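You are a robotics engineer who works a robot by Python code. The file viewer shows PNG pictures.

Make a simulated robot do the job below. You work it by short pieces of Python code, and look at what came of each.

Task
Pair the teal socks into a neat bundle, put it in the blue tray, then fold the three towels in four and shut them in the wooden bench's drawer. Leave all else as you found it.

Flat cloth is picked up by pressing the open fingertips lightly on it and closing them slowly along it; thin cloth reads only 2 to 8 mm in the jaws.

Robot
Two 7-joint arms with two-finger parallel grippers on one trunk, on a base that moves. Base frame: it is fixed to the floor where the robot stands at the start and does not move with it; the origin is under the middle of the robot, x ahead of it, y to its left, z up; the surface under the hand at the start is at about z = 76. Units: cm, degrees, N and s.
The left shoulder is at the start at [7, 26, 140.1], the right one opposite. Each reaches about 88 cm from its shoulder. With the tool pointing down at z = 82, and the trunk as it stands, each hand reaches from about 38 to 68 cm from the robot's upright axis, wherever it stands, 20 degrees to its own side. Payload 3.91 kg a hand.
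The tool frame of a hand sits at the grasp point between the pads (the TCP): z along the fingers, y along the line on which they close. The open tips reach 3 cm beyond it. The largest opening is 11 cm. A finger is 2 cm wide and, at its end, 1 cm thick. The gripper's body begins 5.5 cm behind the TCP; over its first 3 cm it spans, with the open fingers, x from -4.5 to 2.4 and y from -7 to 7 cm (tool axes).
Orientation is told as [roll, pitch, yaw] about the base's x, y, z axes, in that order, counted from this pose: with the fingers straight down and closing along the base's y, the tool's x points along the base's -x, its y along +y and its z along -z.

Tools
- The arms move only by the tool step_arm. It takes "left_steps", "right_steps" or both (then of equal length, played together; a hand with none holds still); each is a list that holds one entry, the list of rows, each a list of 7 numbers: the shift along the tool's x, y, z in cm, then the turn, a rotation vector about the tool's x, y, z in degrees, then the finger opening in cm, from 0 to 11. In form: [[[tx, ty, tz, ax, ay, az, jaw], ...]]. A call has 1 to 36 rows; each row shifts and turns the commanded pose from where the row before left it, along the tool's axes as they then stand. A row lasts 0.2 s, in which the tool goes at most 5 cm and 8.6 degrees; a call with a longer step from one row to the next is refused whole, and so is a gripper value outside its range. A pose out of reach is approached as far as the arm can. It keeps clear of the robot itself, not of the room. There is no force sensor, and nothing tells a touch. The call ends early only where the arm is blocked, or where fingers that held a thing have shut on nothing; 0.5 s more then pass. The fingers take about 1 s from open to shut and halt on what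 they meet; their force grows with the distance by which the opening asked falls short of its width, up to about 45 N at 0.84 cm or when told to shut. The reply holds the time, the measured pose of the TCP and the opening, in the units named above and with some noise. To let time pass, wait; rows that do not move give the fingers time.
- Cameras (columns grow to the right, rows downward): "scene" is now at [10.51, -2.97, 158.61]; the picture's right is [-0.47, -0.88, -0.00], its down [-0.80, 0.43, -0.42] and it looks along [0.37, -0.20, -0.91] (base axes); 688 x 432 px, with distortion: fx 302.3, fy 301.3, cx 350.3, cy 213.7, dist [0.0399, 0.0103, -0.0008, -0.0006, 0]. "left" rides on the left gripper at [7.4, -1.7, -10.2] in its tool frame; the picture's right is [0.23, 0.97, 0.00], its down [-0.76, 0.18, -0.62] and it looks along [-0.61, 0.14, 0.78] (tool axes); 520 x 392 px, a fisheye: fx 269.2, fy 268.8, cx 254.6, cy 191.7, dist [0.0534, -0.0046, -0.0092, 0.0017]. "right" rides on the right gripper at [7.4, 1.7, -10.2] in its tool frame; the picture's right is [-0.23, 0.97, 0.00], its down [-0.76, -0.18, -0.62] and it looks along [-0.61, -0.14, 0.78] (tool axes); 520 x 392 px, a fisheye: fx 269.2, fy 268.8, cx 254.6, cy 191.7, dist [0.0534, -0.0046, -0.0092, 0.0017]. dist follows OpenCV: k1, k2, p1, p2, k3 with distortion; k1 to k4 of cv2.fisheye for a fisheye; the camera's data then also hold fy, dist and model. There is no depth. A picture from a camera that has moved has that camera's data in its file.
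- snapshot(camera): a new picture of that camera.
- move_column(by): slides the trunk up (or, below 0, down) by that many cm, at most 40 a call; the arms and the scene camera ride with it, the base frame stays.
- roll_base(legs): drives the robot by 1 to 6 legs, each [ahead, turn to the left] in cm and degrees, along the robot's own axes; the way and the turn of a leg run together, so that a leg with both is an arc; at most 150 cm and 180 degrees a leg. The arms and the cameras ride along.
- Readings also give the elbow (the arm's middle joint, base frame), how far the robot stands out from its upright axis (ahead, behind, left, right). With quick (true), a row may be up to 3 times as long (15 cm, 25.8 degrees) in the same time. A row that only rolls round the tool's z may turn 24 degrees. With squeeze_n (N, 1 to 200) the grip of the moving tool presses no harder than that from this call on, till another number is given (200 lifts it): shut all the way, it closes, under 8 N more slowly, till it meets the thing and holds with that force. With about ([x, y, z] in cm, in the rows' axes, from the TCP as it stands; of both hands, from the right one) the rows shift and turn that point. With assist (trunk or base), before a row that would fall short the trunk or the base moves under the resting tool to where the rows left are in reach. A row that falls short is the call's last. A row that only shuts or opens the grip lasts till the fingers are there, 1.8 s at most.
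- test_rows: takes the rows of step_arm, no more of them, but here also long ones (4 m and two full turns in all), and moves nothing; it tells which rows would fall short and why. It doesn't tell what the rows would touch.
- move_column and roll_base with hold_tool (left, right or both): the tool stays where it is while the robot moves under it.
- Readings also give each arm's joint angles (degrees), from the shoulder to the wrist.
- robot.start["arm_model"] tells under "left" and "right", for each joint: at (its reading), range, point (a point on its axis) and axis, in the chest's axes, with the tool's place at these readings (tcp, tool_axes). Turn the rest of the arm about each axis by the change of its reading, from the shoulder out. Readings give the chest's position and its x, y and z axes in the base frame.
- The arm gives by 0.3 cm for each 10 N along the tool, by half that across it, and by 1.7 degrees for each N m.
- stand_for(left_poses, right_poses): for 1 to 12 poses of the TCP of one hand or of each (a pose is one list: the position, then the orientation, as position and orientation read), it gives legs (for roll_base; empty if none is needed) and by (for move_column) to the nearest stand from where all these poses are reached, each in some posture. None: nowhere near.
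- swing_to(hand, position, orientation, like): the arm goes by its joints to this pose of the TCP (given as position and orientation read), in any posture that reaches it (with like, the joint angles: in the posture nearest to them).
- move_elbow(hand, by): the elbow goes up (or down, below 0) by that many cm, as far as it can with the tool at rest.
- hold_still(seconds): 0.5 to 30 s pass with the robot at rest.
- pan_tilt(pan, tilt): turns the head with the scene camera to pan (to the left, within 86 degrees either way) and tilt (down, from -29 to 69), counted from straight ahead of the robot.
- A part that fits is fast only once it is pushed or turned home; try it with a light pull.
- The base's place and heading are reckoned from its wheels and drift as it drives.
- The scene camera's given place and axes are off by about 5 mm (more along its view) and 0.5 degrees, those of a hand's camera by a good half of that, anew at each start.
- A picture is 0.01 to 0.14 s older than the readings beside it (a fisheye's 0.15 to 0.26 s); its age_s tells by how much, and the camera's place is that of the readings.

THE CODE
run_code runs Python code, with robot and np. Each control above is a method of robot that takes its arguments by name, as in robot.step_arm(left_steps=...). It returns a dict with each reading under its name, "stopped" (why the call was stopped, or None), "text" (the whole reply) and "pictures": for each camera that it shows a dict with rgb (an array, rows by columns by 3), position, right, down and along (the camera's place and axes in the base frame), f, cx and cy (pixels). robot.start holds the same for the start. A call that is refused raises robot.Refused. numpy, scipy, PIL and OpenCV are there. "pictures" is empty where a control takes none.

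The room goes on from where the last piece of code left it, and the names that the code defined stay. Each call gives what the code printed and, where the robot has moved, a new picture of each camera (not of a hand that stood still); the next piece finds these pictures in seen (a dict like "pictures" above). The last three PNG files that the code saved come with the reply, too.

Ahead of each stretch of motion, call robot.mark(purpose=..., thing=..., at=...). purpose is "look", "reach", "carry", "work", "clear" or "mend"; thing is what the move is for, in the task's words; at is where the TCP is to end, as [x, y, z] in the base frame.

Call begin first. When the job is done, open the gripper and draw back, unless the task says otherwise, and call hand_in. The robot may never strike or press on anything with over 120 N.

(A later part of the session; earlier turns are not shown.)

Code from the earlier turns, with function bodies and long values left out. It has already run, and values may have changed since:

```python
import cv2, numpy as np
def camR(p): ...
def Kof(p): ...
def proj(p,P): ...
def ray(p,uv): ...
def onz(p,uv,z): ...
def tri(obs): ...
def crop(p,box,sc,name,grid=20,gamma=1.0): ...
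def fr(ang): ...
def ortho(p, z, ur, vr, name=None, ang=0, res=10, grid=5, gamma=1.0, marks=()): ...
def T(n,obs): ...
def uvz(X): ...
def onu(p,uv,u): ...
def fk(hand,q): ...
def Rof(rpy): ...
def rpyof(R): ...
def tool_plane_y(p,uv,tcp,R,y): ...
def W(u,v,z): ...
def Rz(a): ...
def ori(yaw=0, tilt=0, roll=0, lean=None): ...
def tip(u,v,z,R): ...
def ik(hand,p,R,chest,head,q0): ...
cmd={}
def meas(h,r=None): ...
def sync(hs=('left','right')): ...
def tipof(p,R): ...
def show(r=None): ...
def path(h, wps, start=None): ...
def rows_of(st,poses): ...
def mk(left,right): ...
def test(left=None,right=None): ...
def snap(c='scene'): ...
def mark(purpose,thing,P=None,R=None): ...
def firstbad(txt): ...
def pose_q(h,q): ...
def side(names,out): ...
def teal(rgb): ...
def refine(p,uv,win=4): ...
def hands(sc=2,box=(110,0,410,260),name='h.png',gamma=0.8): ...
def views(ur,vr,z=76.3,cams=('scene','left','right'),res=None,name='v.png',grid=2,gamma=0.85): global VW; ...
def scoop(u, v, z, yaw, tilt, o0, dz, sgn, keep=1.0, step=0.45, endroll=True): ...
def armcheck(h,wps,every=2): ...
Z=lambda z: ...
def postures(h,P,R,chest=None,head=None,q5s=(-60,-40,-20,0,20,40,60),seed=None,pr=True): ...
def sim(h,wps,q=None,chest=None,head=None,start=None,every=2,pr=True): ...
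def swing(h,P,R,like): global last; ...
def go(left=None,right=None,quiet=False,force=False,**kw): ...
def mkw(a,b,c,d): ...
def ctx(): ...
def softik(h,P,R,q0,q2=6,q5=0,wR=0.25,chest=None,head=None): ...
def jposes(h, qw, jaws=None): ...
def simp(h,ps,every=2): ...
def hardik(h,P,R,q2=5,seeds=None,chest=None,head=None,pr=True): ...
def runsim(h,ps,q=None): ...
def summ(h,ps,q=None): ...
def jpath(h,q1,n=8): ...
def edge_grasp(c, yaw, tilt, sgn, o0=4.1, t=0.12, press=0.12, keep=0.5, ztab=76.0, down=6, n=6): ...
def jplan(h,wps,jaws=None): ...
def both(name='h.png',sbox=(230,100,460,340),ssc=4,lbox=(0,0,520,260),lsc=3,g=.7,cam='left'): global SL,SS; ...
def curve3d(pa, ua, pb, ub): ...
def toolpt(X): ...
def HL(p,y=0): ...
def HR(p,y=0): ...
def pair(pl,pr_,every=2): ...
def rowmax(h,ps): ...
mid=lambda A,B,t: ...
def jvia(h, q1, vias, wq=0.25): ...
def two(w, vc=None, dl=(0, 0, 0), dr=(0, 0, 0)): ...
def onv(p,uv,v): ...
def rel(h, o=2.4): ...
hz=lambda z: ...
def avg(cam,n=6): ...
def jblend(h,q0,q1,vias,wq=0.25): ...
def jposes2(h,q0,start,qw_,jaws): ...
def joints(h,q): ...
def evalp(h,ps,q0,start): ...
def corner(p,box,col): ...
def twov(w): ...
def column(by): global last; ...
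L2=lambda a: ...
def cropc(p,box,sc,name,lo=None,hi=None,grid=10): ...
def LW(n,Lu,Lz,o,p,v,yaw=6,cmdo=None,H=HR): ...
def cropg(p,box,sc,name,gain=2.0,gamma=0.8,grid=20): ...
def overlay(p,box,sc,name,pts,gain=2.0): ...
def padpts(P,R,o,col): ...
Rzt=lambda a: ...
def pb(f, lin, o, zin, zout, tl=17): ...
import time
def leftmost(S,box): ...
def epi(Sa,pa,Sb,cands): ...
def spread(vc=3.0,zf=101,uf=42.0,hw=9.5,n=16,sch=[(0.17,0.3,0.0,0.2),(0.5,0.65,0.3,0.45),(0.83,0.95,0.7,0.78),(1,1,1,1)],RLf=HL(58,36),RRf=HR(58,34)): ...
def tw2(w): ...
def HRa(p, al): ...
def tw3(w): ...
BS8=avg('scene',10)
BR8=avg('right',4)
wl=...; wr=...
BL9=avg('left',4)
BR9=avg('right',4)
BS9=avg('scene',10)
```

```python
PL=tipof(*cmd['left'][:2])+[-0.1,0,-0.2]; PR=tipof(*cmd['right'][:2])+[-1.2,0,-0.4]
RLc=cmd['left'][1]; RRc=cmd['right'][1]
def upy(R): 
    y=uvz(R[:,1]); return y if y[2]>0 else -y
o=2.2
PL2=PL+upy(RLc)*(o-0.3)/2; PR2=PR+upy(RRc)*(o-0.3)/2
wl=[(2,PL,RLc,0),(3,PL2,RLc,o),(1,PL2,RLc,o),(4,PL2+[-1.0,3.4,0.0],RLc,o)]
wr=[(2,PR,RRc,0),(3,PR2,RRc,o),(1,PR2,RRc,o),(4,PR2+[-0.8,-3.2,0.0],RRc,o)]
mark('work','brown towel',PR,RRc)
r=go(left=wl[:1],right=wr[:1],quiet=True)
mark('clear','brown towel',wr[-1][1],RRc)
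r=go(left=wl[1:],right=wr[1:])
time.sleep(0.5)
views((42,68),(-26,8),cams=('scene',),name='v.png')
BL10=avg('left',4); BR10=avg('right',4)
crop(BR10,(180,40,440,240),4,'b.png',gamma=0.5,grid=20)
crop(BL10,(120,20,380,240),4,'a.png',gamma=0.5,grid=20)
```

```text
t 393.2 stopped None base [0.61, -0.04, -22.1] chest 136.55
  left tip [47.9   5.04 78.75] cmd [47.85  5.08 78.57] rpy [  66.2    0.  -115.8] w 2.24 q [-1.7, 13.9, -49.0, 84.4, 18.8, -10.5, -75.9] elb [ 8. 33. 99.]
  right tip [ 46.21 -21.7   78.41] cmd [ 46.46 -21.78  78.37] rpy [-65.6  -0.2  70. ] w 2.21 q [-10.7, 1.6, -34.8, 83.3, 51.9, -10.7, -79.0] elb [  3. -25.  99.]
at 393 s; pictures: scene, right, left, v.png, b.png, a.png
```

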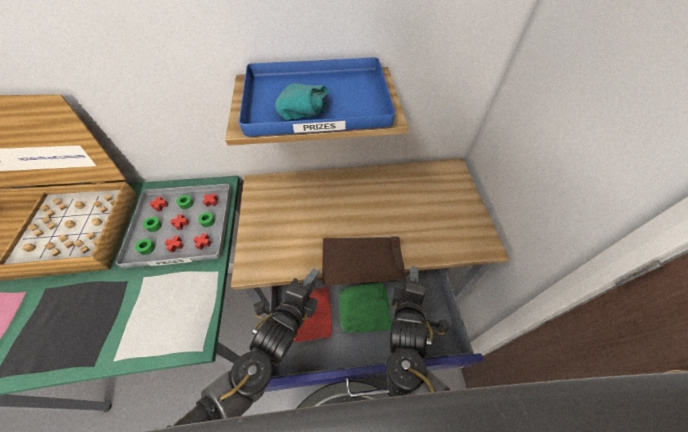

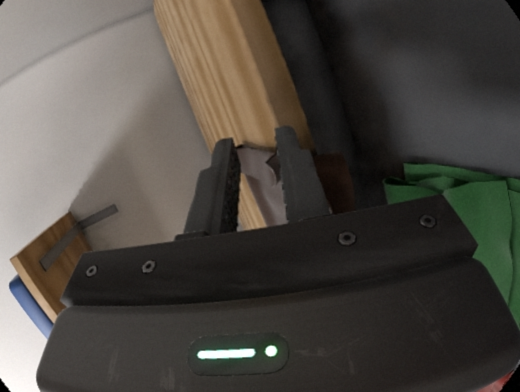

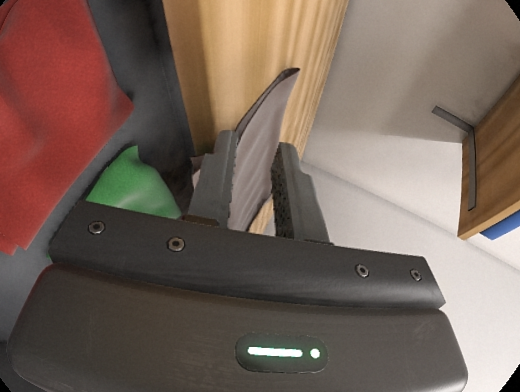

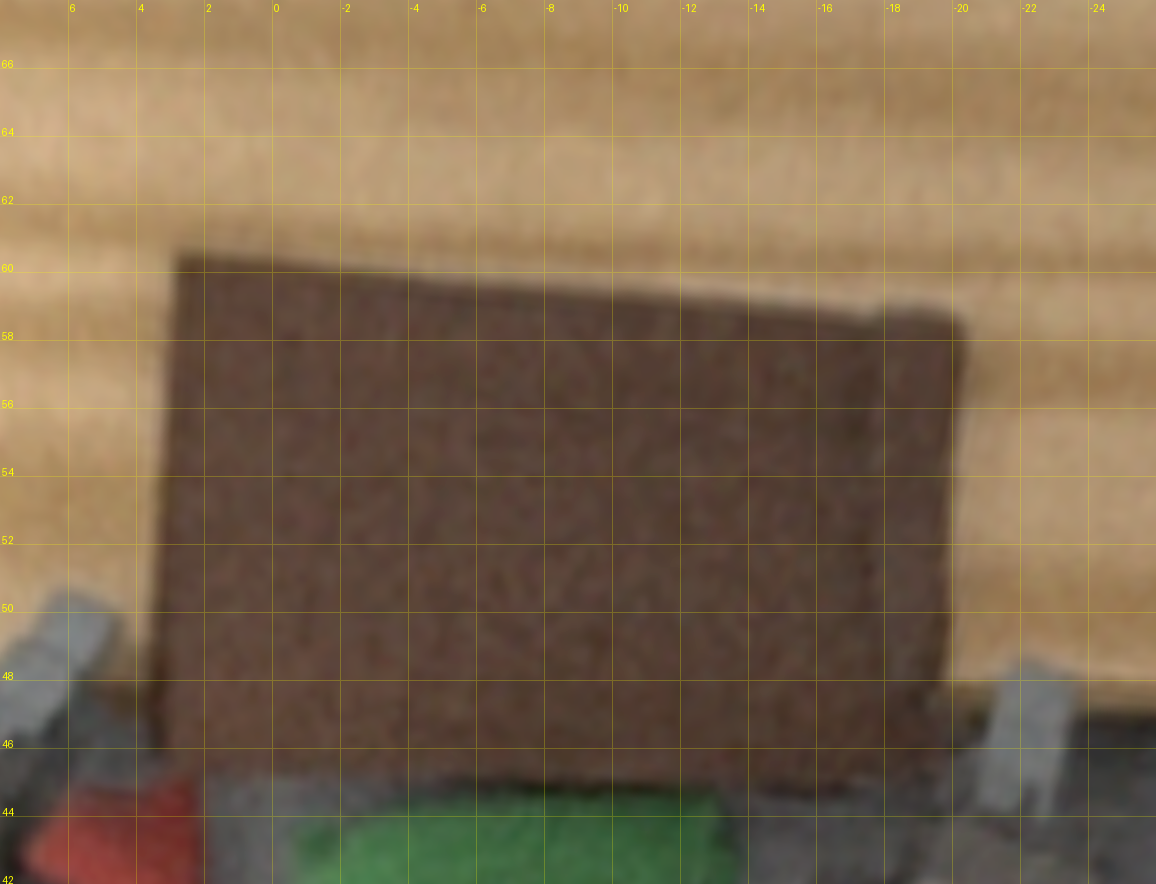

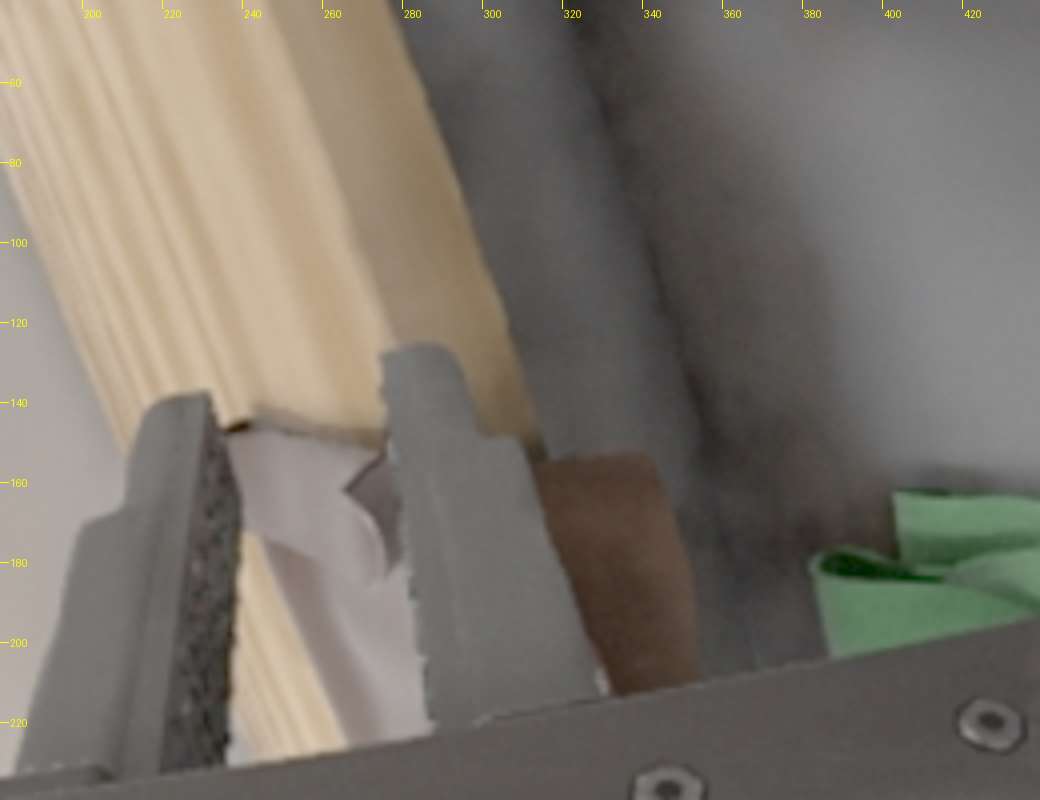

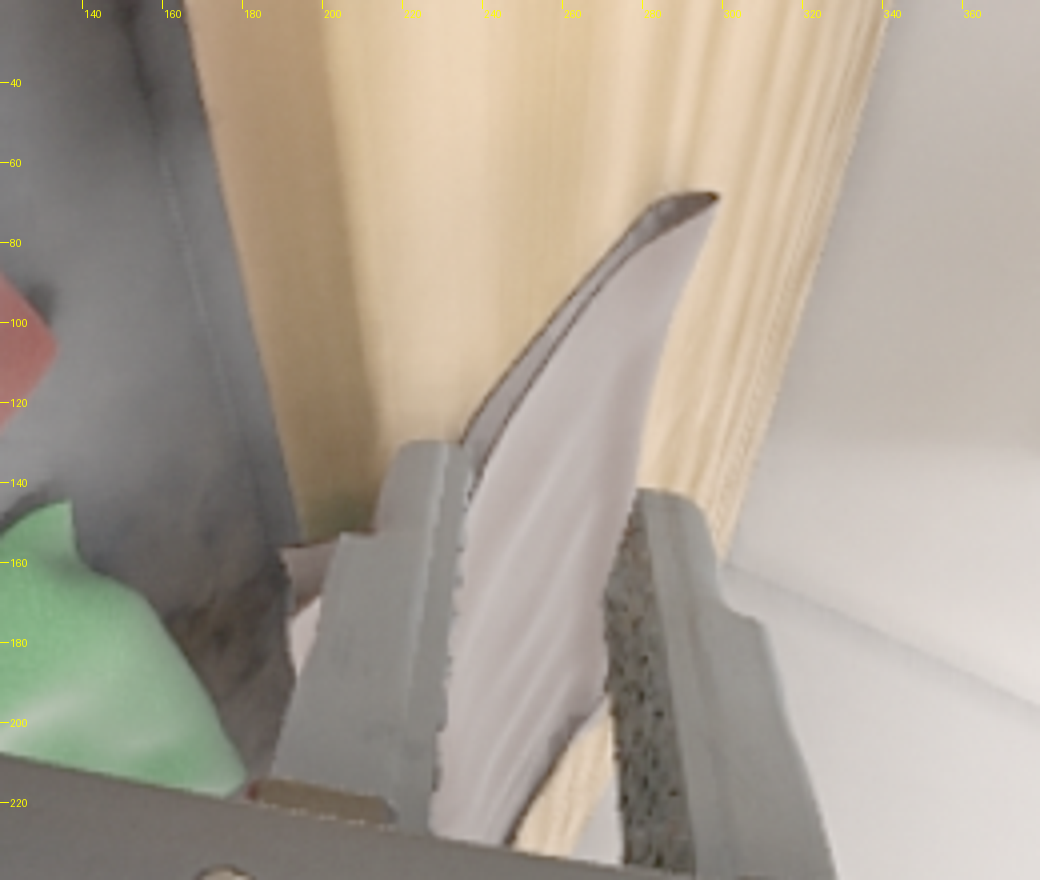

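```python
d_,c_=edge_grasp((53.0,1.9),176,-28,-1,o0=4.3,t=0.14,press=0.25,keep=0.55)
Pe,Re=d_[0][1],d_[0][2]; print(Pe)
RRc=cmd['right'][1]; RLc=cmd['left'][1]
wr=[(3,(45.5,-21.5,82.5),mid(RRc,Re,0.15),2.8),(7,(49.5,-9,87),mid(RRc,Re,0.68),4.0),(5,Pe+[-0.5,0,4.5],Re,4.3)]
wl=[(4,(45,11,81.5),RLc,2.4),(7,(39,23,87),HL(62,30),2.4)]
for h,w in (('left',wl),('right',wr)):
    ps=path(h,w); o,J,a,b=evalp(h,ps,None,cmd[h]); print(h,round(a,1),round(b,1))
    for i in range(0,len(ps),2): print('  ',o[i,:8].round(0),J[i,3:6].round(0).tolist())
pl,n=mk(wl,wr)
print(robot.test_rows(**{h+'_steps':[rows_of(cmd[h],v)] for h,v in pl.items()})['text'])
```

```text
[53.    1.9  76.31]
left 2.8 1.0
   [ -2.  15. -49.  86.  19. -11. -76.   0.] [[8.0, 34.0, 99.0], [23.0, 18.0, 90.0], [29.0, 15.0, 88.0]]
   [ -5.  21. -48.  93.  18. -13. -74.   0.] [[6.0, 37.0, 100.0], [21.0, 22.0, 91.0], [28.0, 18.0, 90.0]]
   [ -8.  27. -46. 100.  17. -14. -73.   0.] [[5.0, 41.0, 102.0], [20.0, 26.0, 93.0], [26.0, 22.0, 91.0]]
   [-12.  36. -45. 108.  16. -15. -69.   0.] [[3.0, 46.0, 105.0], [18.0, 31.0, 95.0], [24.0, 26.0, 94.0]]
   [-15.  44. -43. 113.  15. -15. -65.   0.] [[2.0, 51.0, 108.0], [17.0, 35.0, 98.0], [23.0, 31.0, 96.0]]
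   [-17.  48. -42. 115.  14. -15. -62.   0.] [[2.0, 53.0, 110.0], [16.0, 37.0, 99.0], [22.0, 33.0, 97.0]]
right 3.4 8.4
   [-11.   3. -36.  86.  51. -13. -83.   0.] [[3.0, -26.0, 99.0], [20.0, -13.0, 90.0], [27.0, -15.0, 88.0]]
   [-13.   8. -39.  98.  51. -23. -97.   0.] [[2.0, -30.0, 99.0], [19.0, -15.0, 93.0], [27.0, -17.0, 93.0]]
   [ -11.   11.  -41.  105.   51.  -33. -113.    0.] [[3.0, -31.0, 99.0], [20.0, -16.0, 96.0], [28.0, -17.0, 96.0]]
   [  -6.    9.  -44.  108.   54.  -45. -133.    0.] [[6.0, -30.0, 99.0], [23.0, -13.0, 99.0], [30.0, -14.0, 100.0]]
   [   1.    3.  -48.  105.   62.  -56. -155.    0.] [[10.0, -26.0, 99.0], [26.0, -9.0, 101.0], [33.0, -11.0, 102.0]]
   [  10.   -1.  -54.   97.   70.  -64. -170.    0.] [[16.0, -23.0, 100.0], [29.0, -4.0, 102.0], [36.0, -6.0, 104.0]]
   [  15.   -7.  -56.   81.   60.  -68. -170.    0.] [[19.0, -19.0, 101.0], [32.0, 0.0, 100.0], [40.0, -0.0, 102.0]]
   [  19.  -11.  -56.   70.   51.  -70. -170.    0.] [[21.0, -16.0, 102.0], [35.0, 3.0, 99.0], [42.0, 3.0, 100.0]]
every row is in reach
at 393 s; pictures: scene
```

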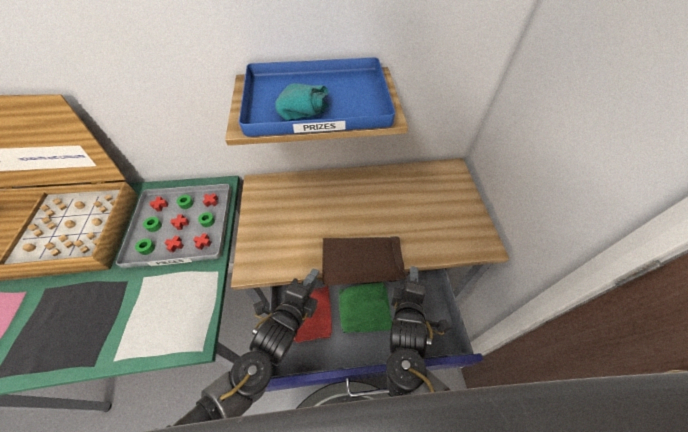

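```python
for yaw,tl,sg in ((176,-28,-1),(-4,28,1),(-4,20,1)):
    d_,c_=edge_grasp((53.0,1.9),yaw,tl,sg,o0=4.3,t=0.14,press=0.25,keep=0.55)
    Pe,Re=d_[0][1],d_[0][2]
    Rend=ori(yaw,tl,0,lean=(0,42))
    wr=[(3,(45.5,-21.5,82.5),mid(RRc,Re,0.15),2.8),(7,(49.5,-9,87),mid(RRc,Re,0.68),4.0),(5,Pe+[-0.5,0,4.5],Re,4.3),(3,Pe,Re,4.3),(4,(52.7,-2,83),mid(Re,Rend,0.25),0),(4,(52.2,-9,86),mid(Re,Rend,0.55),0),(6,(51.6,-17.5,78.2),Rend,0)]
    ps=path('right',wr); o,J,a,b=evalp('right',ps,None,cmd['right']); print(yaw,tl,round(a,1),round(b,1),uvz(Re[:,1]).round(2))
    for i in (2,9,14,17,21,25,31): 
        p,R,_=ps[i]; print('  ',o[i,:8].round(0),J[i,3:6].round(0).tolist(),uvz(p+R@np.array([7.4,1.7,-10.2])).round(0))
    print(robot.test_rows(right_steps=[rows_of(cmd['right'],ps)])['text'])
```

```text
176 -28 3.2 8.4 [-0.08 -1.    0.03]
   [-13.   8. -39.  98.  51. -23. -97.   0.] [[2.0, -30.0, 99.0], [19.0, -15.0, 93.0], [27.0, -17.0, 93.0]] [ 32. -26.  89.]
   [   5.    1.  -50.  103.   67.  -60. -165.    0.] [[13.0, -24.0, 99.0], [28.0, -6.0, 102.0], [35.0, -9.0, 103.0]] [ 45. -14. 100.]
   [  19.  -11.  -56.   70.   51.  -70. -169.    0.] [[21.0, -16.0, 102.0], [35.0, 3.0, 99.0], [42.0, 3.0, 100.0]] [53.  1. 96.]
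   [  17.  -14.  -49.   60.   41.  -60. -164.    0.] [[20.0, -15.0, 103.0], [35.0, 2.0, 96.0], [43.0, 3.0, 96.0]] [53.  1. 91.]
   [  10.   -7.  -39.   87.   35.  -70. -169.    0.] [[17.0, -20.0, 100.0], [35.0, -5.0, 101.0], [42.0, -4.0, 102.0]] [53. -6. 98.]
   [   1.  -20.    4.  102.   -8.  -75. -170.    0.] [[11.0, -14.0, 101.0], [34.0, -16.0, 102.0], [42.0, -16.0, 104.0]] [ 52. -16.  99.]
   [  12.  -12.   45.   75.  -72.  -58. -141.    0.] [[17.0, -20.0, 100.0], [35.0, -34.0, 92.0], [41.0, -30.0, 93.0]] [ 52. -29.  88.]
every row is in reach
-4 28 3.1 6.7 [ 0.08  1.   -0.03]
   [-13.  -1. -33.  96.  56. -21. -82.   0.] [[2.0, -24.0, 99.0], [21.0, -11.0, 95.0], [28.0, -14.0, 93.0]] [ 31. -23.  86.]
   [  3. -21. -33.  93.  80. -43. -72.   0.] [[12.0, -11.0, 102.0], [31.0, 2.0, 106.0], [37.0, -4.0, 104.0]] [36. -7. 93.]
   [ 14. -21. -39.  67.  59. -57. -13.   0.] [[18.0, -11.0, 103.0], [35.0, 5.0, 101.0], [42.0, 3.0, 100.0]] [40.  5. 89.]
   [ 14. -21. -35.  58.  47. -50.  -3.   0.] [[18.0, -11.0, 104.0], [35.0, 4.0, 97.0], [43.0, 3.0, 96.0]] [40.  5. 84.]
   [  8. -15. -30.  86.  45. -66. -10.   0.] [[15.0, -15.0, 101.0], [35.0, -3.0, 102.0], [42.0, -4.0, 102.0]] [40. -1. 92.]
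   [  1. -21.   4. 102.  -4. -75.   5.   0.] [[11.0, -13.0, 101.0], [34.0, -15.0, 103.0], [42.0, -16.0, 104.0]] [ 40. -10.  95.]
   [ 12. -12.  45.  75. -72. -58.  39.   0.] [[17.0, -20.0, 100.0], [35.0, -34.0, 92.0], [41.0, -30.0, 93.0]] [ 39. -21.  86.]
right hand would fall short: row 8, 9, 10, 12 (row 8: the arm would meet the robot's body; short by 2.5 cm and 7.0 degrees; another posture of the arm reaches the last pose; with assist the robot looks for a place from which the rows are in reach)
-4 20 3.1 6.9 [ 0.08  1.   -0.03]
   [-12.  -2. -32.  96.  57. -22. -83.   0.] [[2.0, -23.0, 99.0], [21.0, -11.0, 95.0], [28.0, -14.0, 94.0]] [ 31. -23.  87.]
   [  6. -21. -32.  90.  82. -47. -74.   2.] [[14.0, -11.0, 102.0], [33.0, 1.0, 106.0], [38.0, -4.0, 104.0]] [36. -7. 94.]
   [ 18. -21. -39.  64.  60. -67. -13.   0.] [[21.0, -11.0, 104.0], [38.0, 5.0, 102.0], [45.0, 3.0, 101.0]] [41.  5. 91.]
   [ 18. -21. -34.  55.  45. -60.  -1.   0.] [[21.0, -11.0, 104.0], [38.0, 4.0, 98.0], [46.0, 3.0, 97.0]] [42.  5. 86.]
   [ 12. -15. -30.  83.  45. -76.  -9.   0.] [[18.0, -15.0, 102.0], [38.0, -3.0, 103.0], [45.0, -5.0, 104.0]] [41. -1. 93.]
   [  6. -21.   9.  99. -16. -85.  13.   0.] [[14.0, -13.0, 102.0], [37.0, -17.0, 103.0], [45.0, -16.0, 105.0]] [ 41. -10.  96.]
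   [ 18. -10.  50.  68. -79. -67.  42.   0.] [[21.0, -22.0, 101.0], [38.0, -35.0, 92.0], [44.0, -31.0, 94.0]] [ 40. -22.  87.]
right hand would fall short: row 7, 8, 9, 10, 11, 12 (row 7: the arm would meet the robot's body; short by 2.4 cm and 7.0 degrees; another posture of the arm reaches the last pose; with assist the robot looks for a place from which the rows are in reach)
at 393 s; pictures: scene
```

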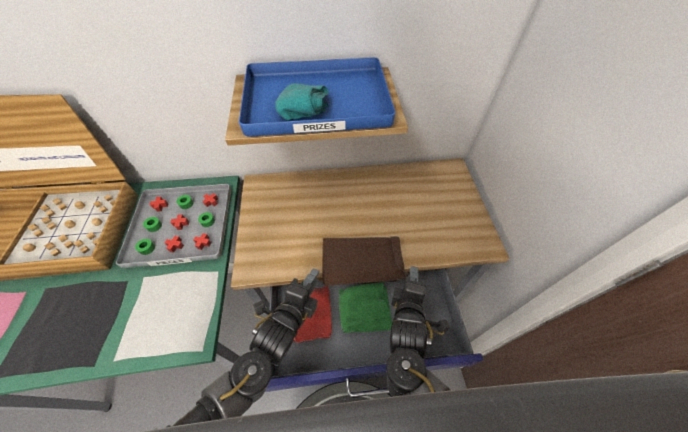

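```python
d_,c_=edge_grasp((53.0,1.9),176,-28,-1,o0=4.3,t=0.14,press=0.25,keep=0.55)
Pe,Re=d_[0][1],d_[0][2]
wr=[(3,(45.5,-21.5,82.5),mid(RRc,Re,0.15),2.8),(7,(49.5,-9,86),mid(RRc,Re,0.68),4.0),(5,Pe+[-0.5,0,4.0],Re,4.3)]
wl=[(4,(45,11,81.5),RLc,2.4),(7,(39,23,87),HL(62,30),2.4)]
mark('reach','brown towel',Pe,Re)
r=go(left=wl,right=wr)
views((42,66),(-24,8),cams=('scene','right'),name='v.png',gamma=0.6)
BL11=avg('left',4); crop(BL11,(150,60,330,240),6,'a.png',gamma=0.5,grid=20)
```

```text
t 396.7 stopped None base [0.61, -0.04, -22.2] chest 136.53
  left tip [39.05 22.98 87.1 ] cmd [39. 23. 87.] rpy [  62.     0.2 -119.9] w 2.24 q [-16.8, 47.4, -41.5, 115.6, 13.6, -15.2, -62.9] elb [  2.  52. 110.]
  right tip [52.35  2.06 80.42] cmd [52.5   1.9  80.31] rpy [  1.5  27.7 175.9] w 4.2 q [22.8, -5.0, -63.1, 72.8, 34.6, -75.7, -146.8] elb [ 23. -20. 102.]
at 397 s; pictures: scene, right, left, v.png, a.png
```

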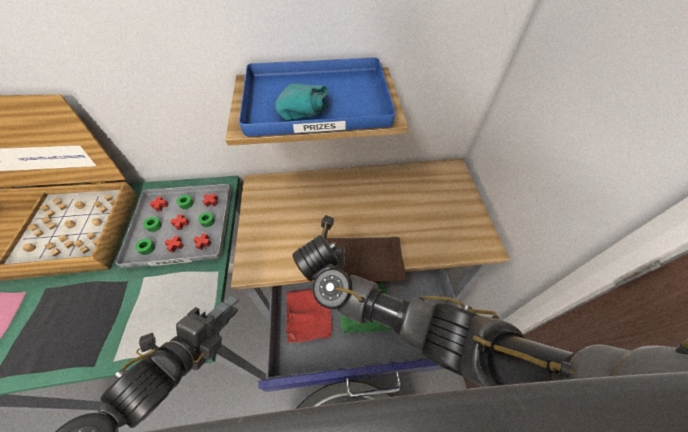

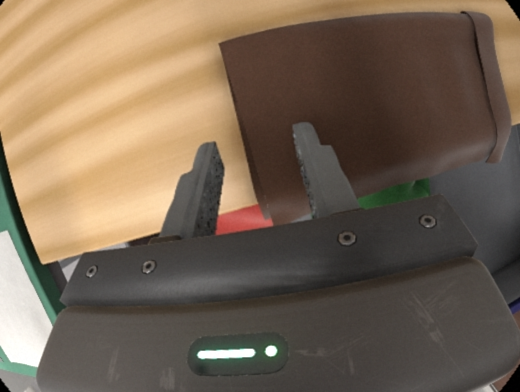

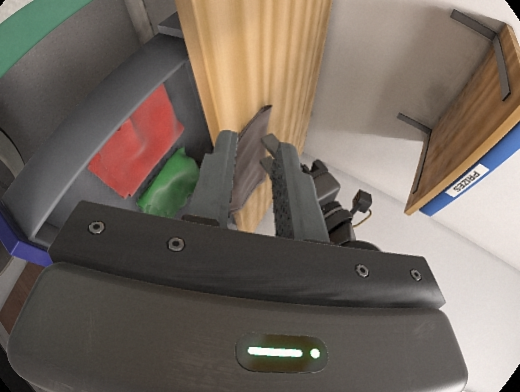

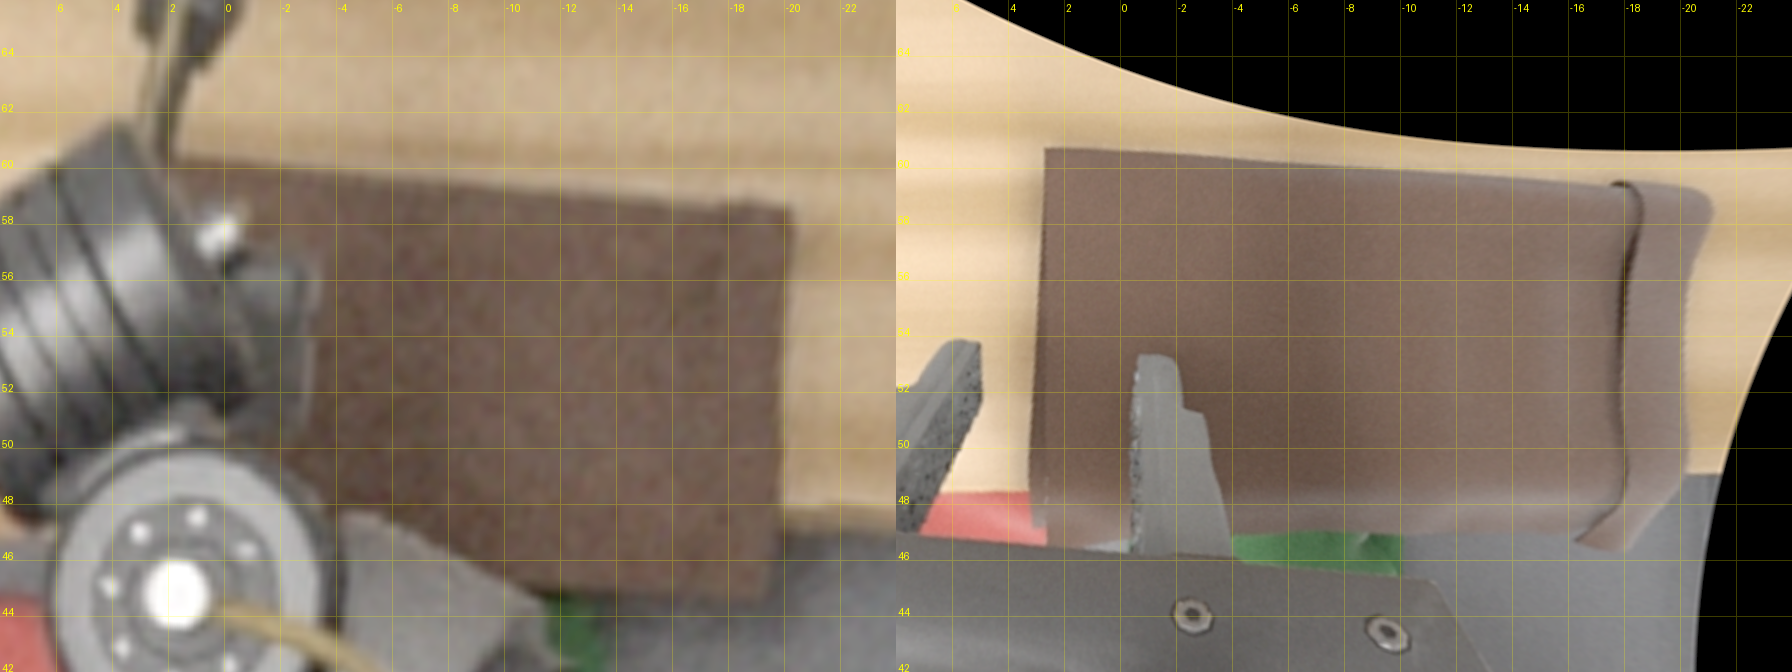

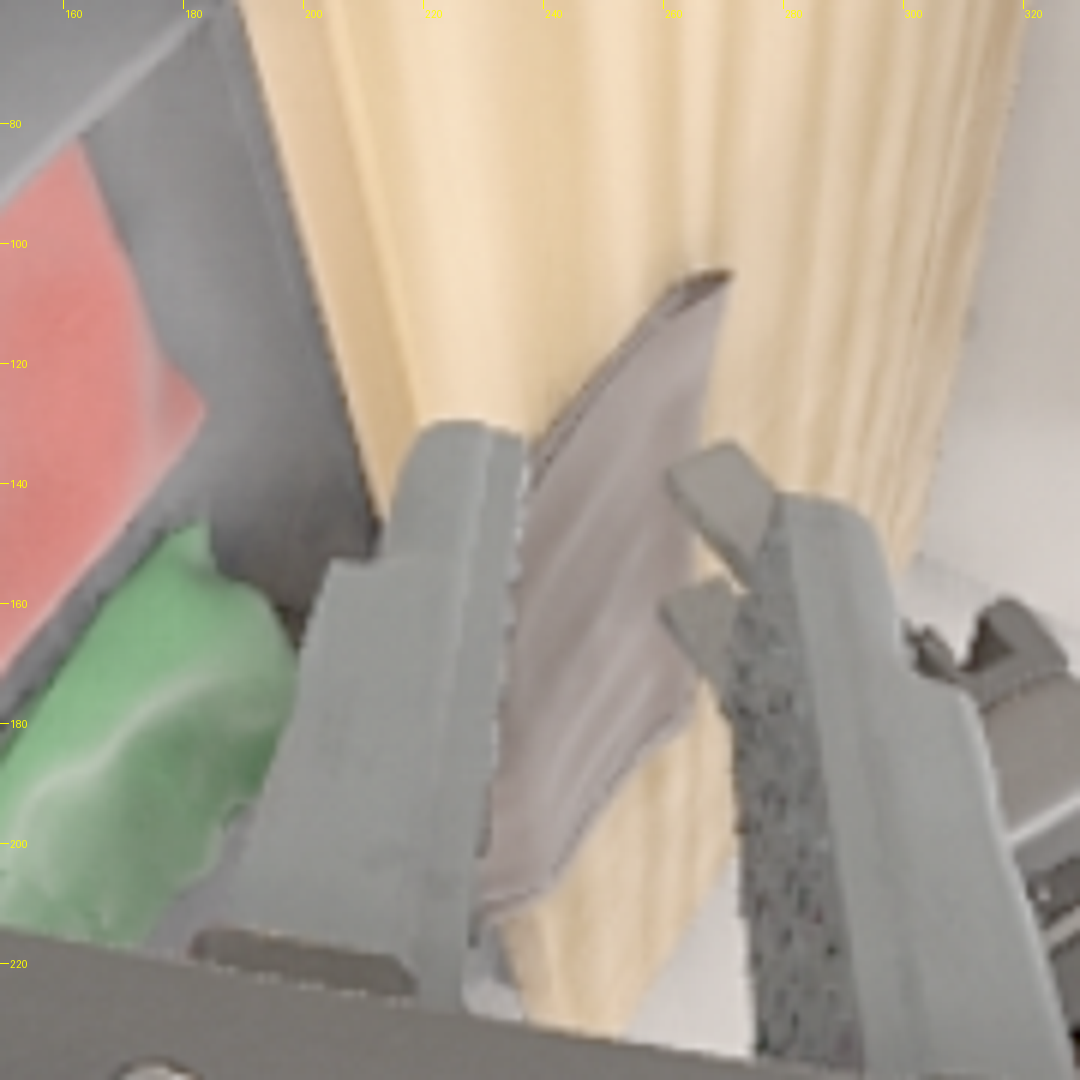

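```python
BR11=avg('right',6)
crop(BR11,(400,0,520,180),7,'a.png',gamma=0.5,grid=10)
```

```text
at 397 s; pictures: a.png
```

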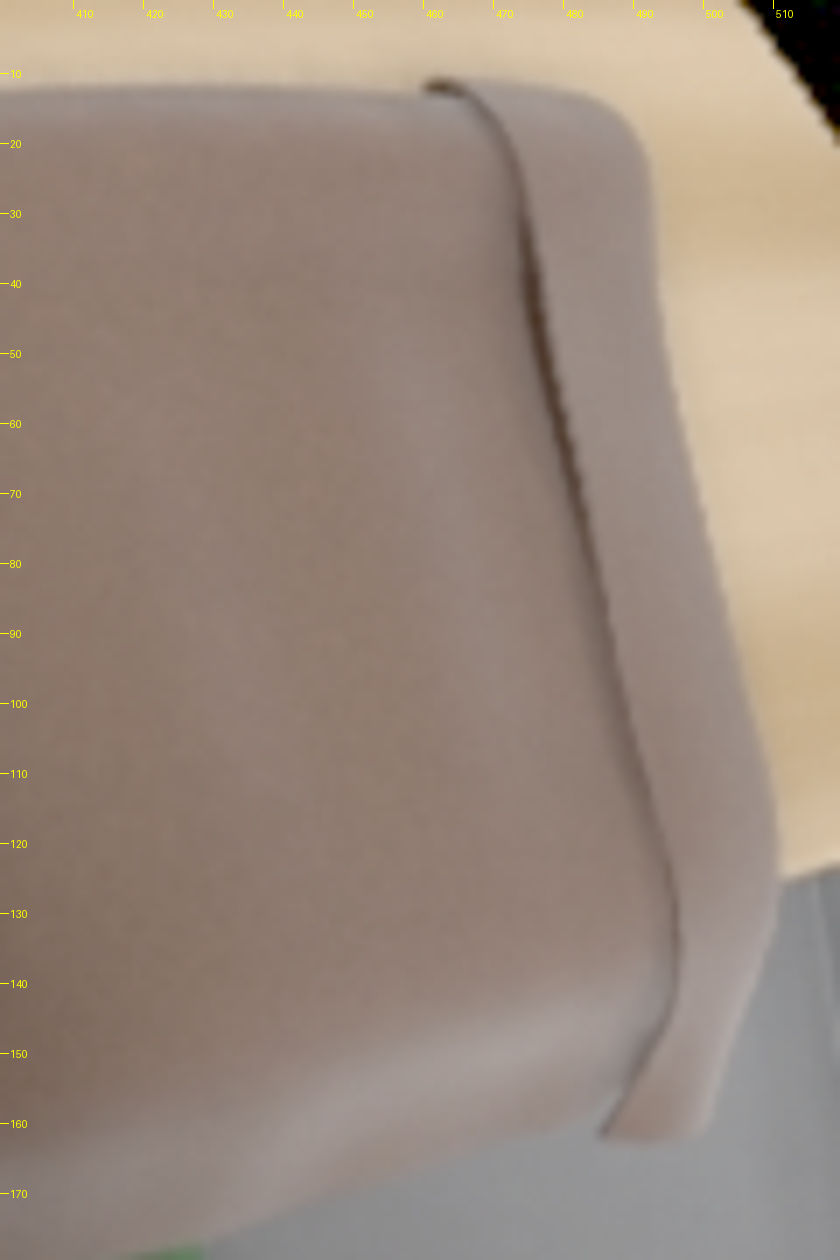

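```python
d_,c_=edge_grasp((53.15,1.65),176,-28,-1,o0=4.3,t=0.14,press=0.25,keep=0.55,down=4)
mark('reach','brown towel',c_[2][1],c_[2][2])
r=go(right=d_)
BR12=avg('right',3)
r=go(right=c_)
BR13=avg('right',3); BL13=avg('left',4)
crop(BR12,(160,0,400,240),4,'a.png',gamma=0.5,grid=20); crop(BR13,(160,0,400,240),4,'b.png',gamma=0.5,grid=20); side(['a.png','b.png'],'c.png')
crop(BL13,(200,80,320,200),7,'d.png',gamma=0.5,grid=20)
```

```text
t 397.9 stopped None base [0.61, -0.04, -22.1] chest 136.53
  left tip [38.99 22.98 87.15] cmd [39. 23. 87.] rpy [  62.1    0.2 -119.9] w 2.24 q [-16.8, 47.4, -41.5, 115.6, 13.6, -15.2, -62.9] elb [  2.  52. 110.]
  right tip [52.93  1.83 76.58] cmd [53.15  1.65 76.31] rpy [  1.5  27.8 176. ] w 4.23 q [21.3, -7.2, -58.8, 63.9, 29.1, -67.2, -144.4] elb [ 23. -19. 102.]
t 404.8 stopped None base [0.61, -0.04, -22.1] chest 136.52
  left tip [38.99 23.01 87.16] cmd [39. 23. 87.] rpy [  62.1    0.2 -119.9] w 2.24 q [-16.8, 47.4, -41.5, 115.7, 13.7, -15.2, -62.9] elb [  2.  52. 110.]
  right tip [52.9   0.88 76.61] cmd [53.08  0.58 76.33] rpy [  3.3  27.9 175.9] w 0.62 q [22.0, -6.5, -60.6, 64.1, 30.7, -68.9, -144.1] elb [ 23. -19. 102.]
at 405 s; pictures: scene, right, c.png, d.png
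```

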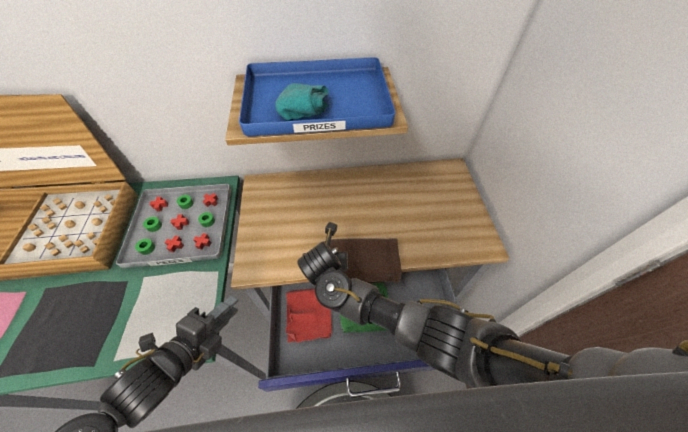

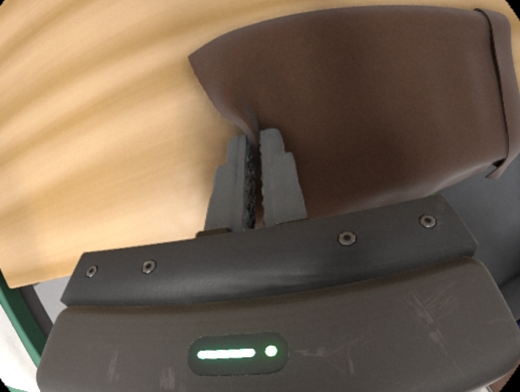

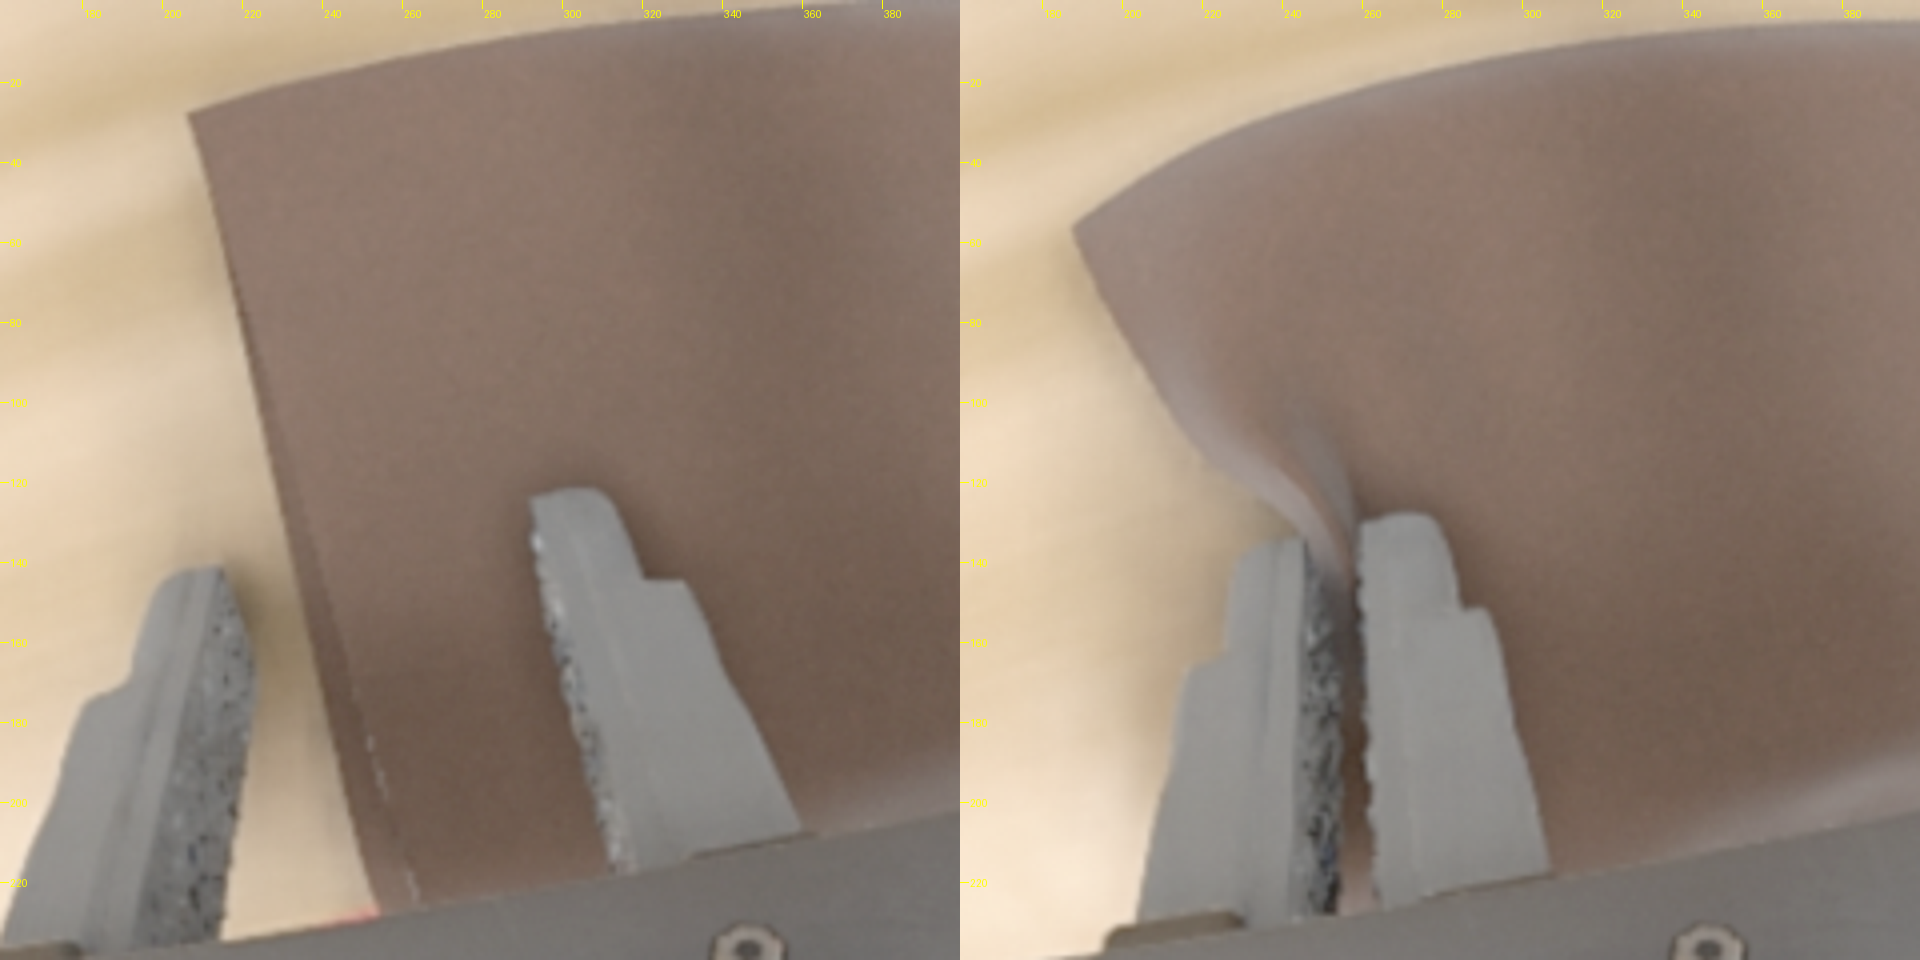

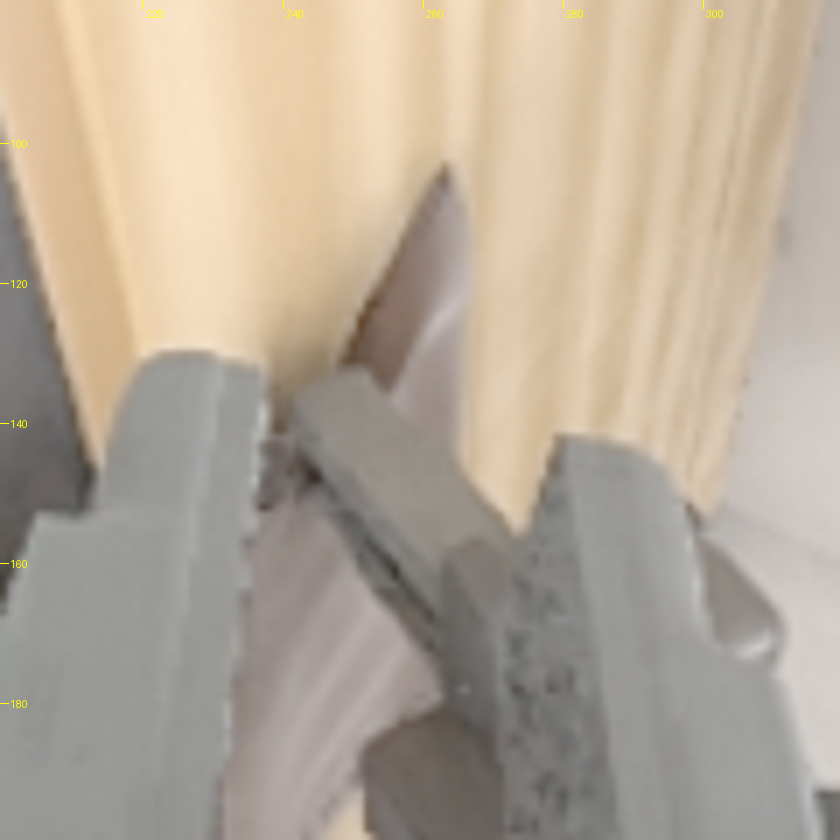

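```python
views((42,66),(-24,8),cams=('scene','right'),name='v.png',gamma=0.6)
```

```text
at 405 s; pictures: v.png
```

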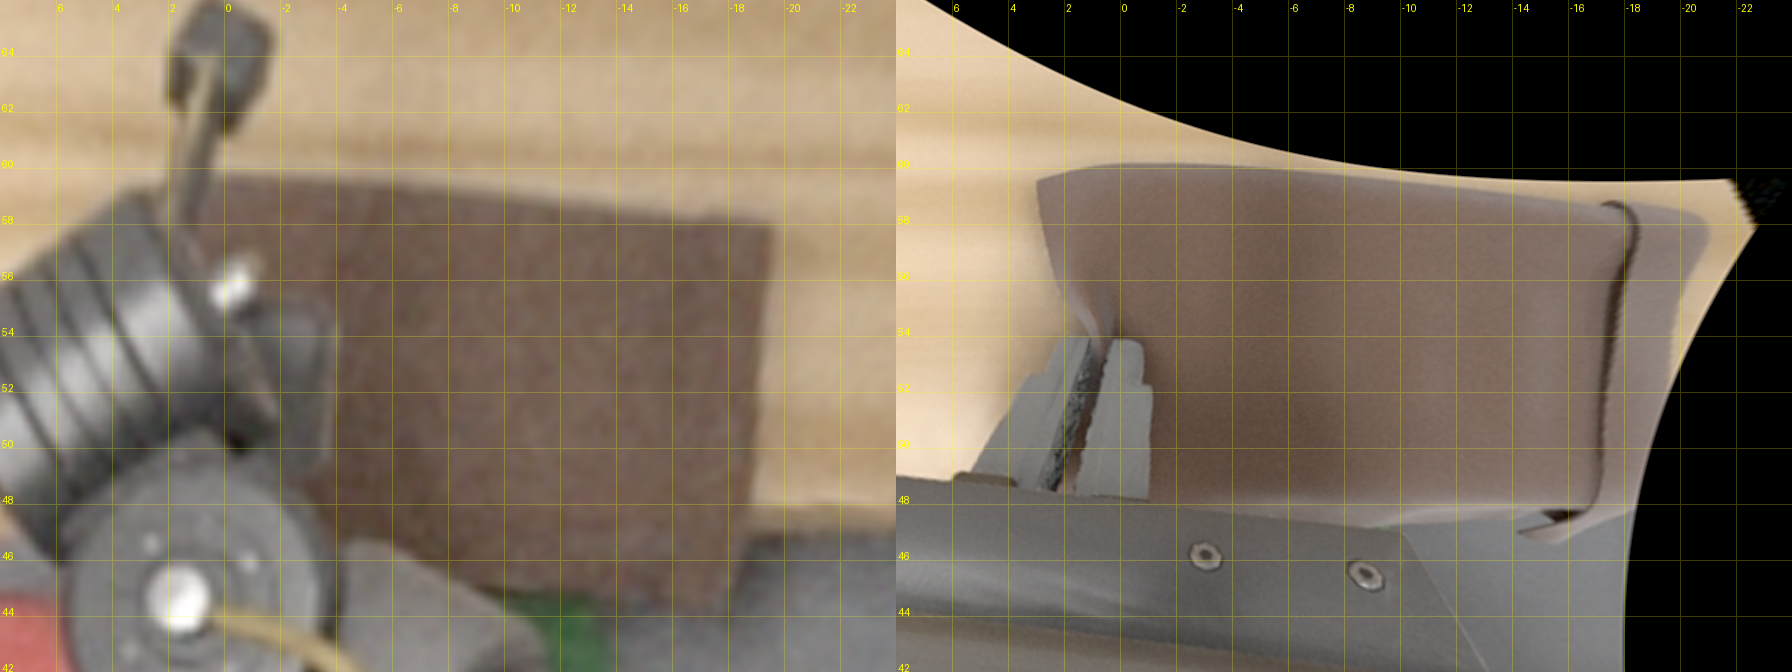

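```python
R0=cmd['right'][1]; Rend=ori(175,-28,0,lean=(0,42))
wr=[(3,(53.0,0.0,79.5),mid(R0,Rend,0.08),0),(3,(52.6,-3.5,84.0),mid(R0,Rend,0.3),0),(3,(52.1,-9,85.2),mid(R0,Rend,0.58),0),(3,(51.5,-13.5,82),mid(R0,Rend,0.85),0),(3,(51.2,-15.9,78.4),Rend,0)]
ps=path('right',wr); o,J,a,b=evalp('right',ps,None,cmd['right']); print(a,b,o[:,5].min(),o[-1,:8].round(0))
mark('work','brown towel',wr[-1][1],Rend)
r=go(right=wr)
time.sleep(0.4)
views((42,66),(-24,2),cams=('scene','right','left'),name='v.png',gamma=0.6)
BR14=avg('right',3); crop(BR14,(100,0,400,260),4,'a.png',gamma=0.5,grid=20)
```

```text
2.2765845016595736 4.286221597851795 -75.06644377700793 [  10.  -14.   43.   77.  -70.  -58. -140.    0.]
t 409.1 stopped None base [0.61, -0.04, -22.1] chest 136.6
  left tip [39.02 22.98 87.14] cmd [39. 23. 87.] rpy [  62.     0.2 -119.9] w 2.24 q [-16.8, 47.4, -41.5, 115.5, 13.7, -15.1, -62.9] elb [  2.  52. 110.]
  right tip [ 51.01 -15.78  78.47] cmd [ 51.2 -15.9  78.4] rpy [-44.4  17.3 156.9] w 0.34 q [6.2, 21.1, -18.0, 83.8, -43.2, -24.1, -98.3] elb [ 14. -39. 102.]
at 409 s; pictures: scene, right, v.png, a.png
```

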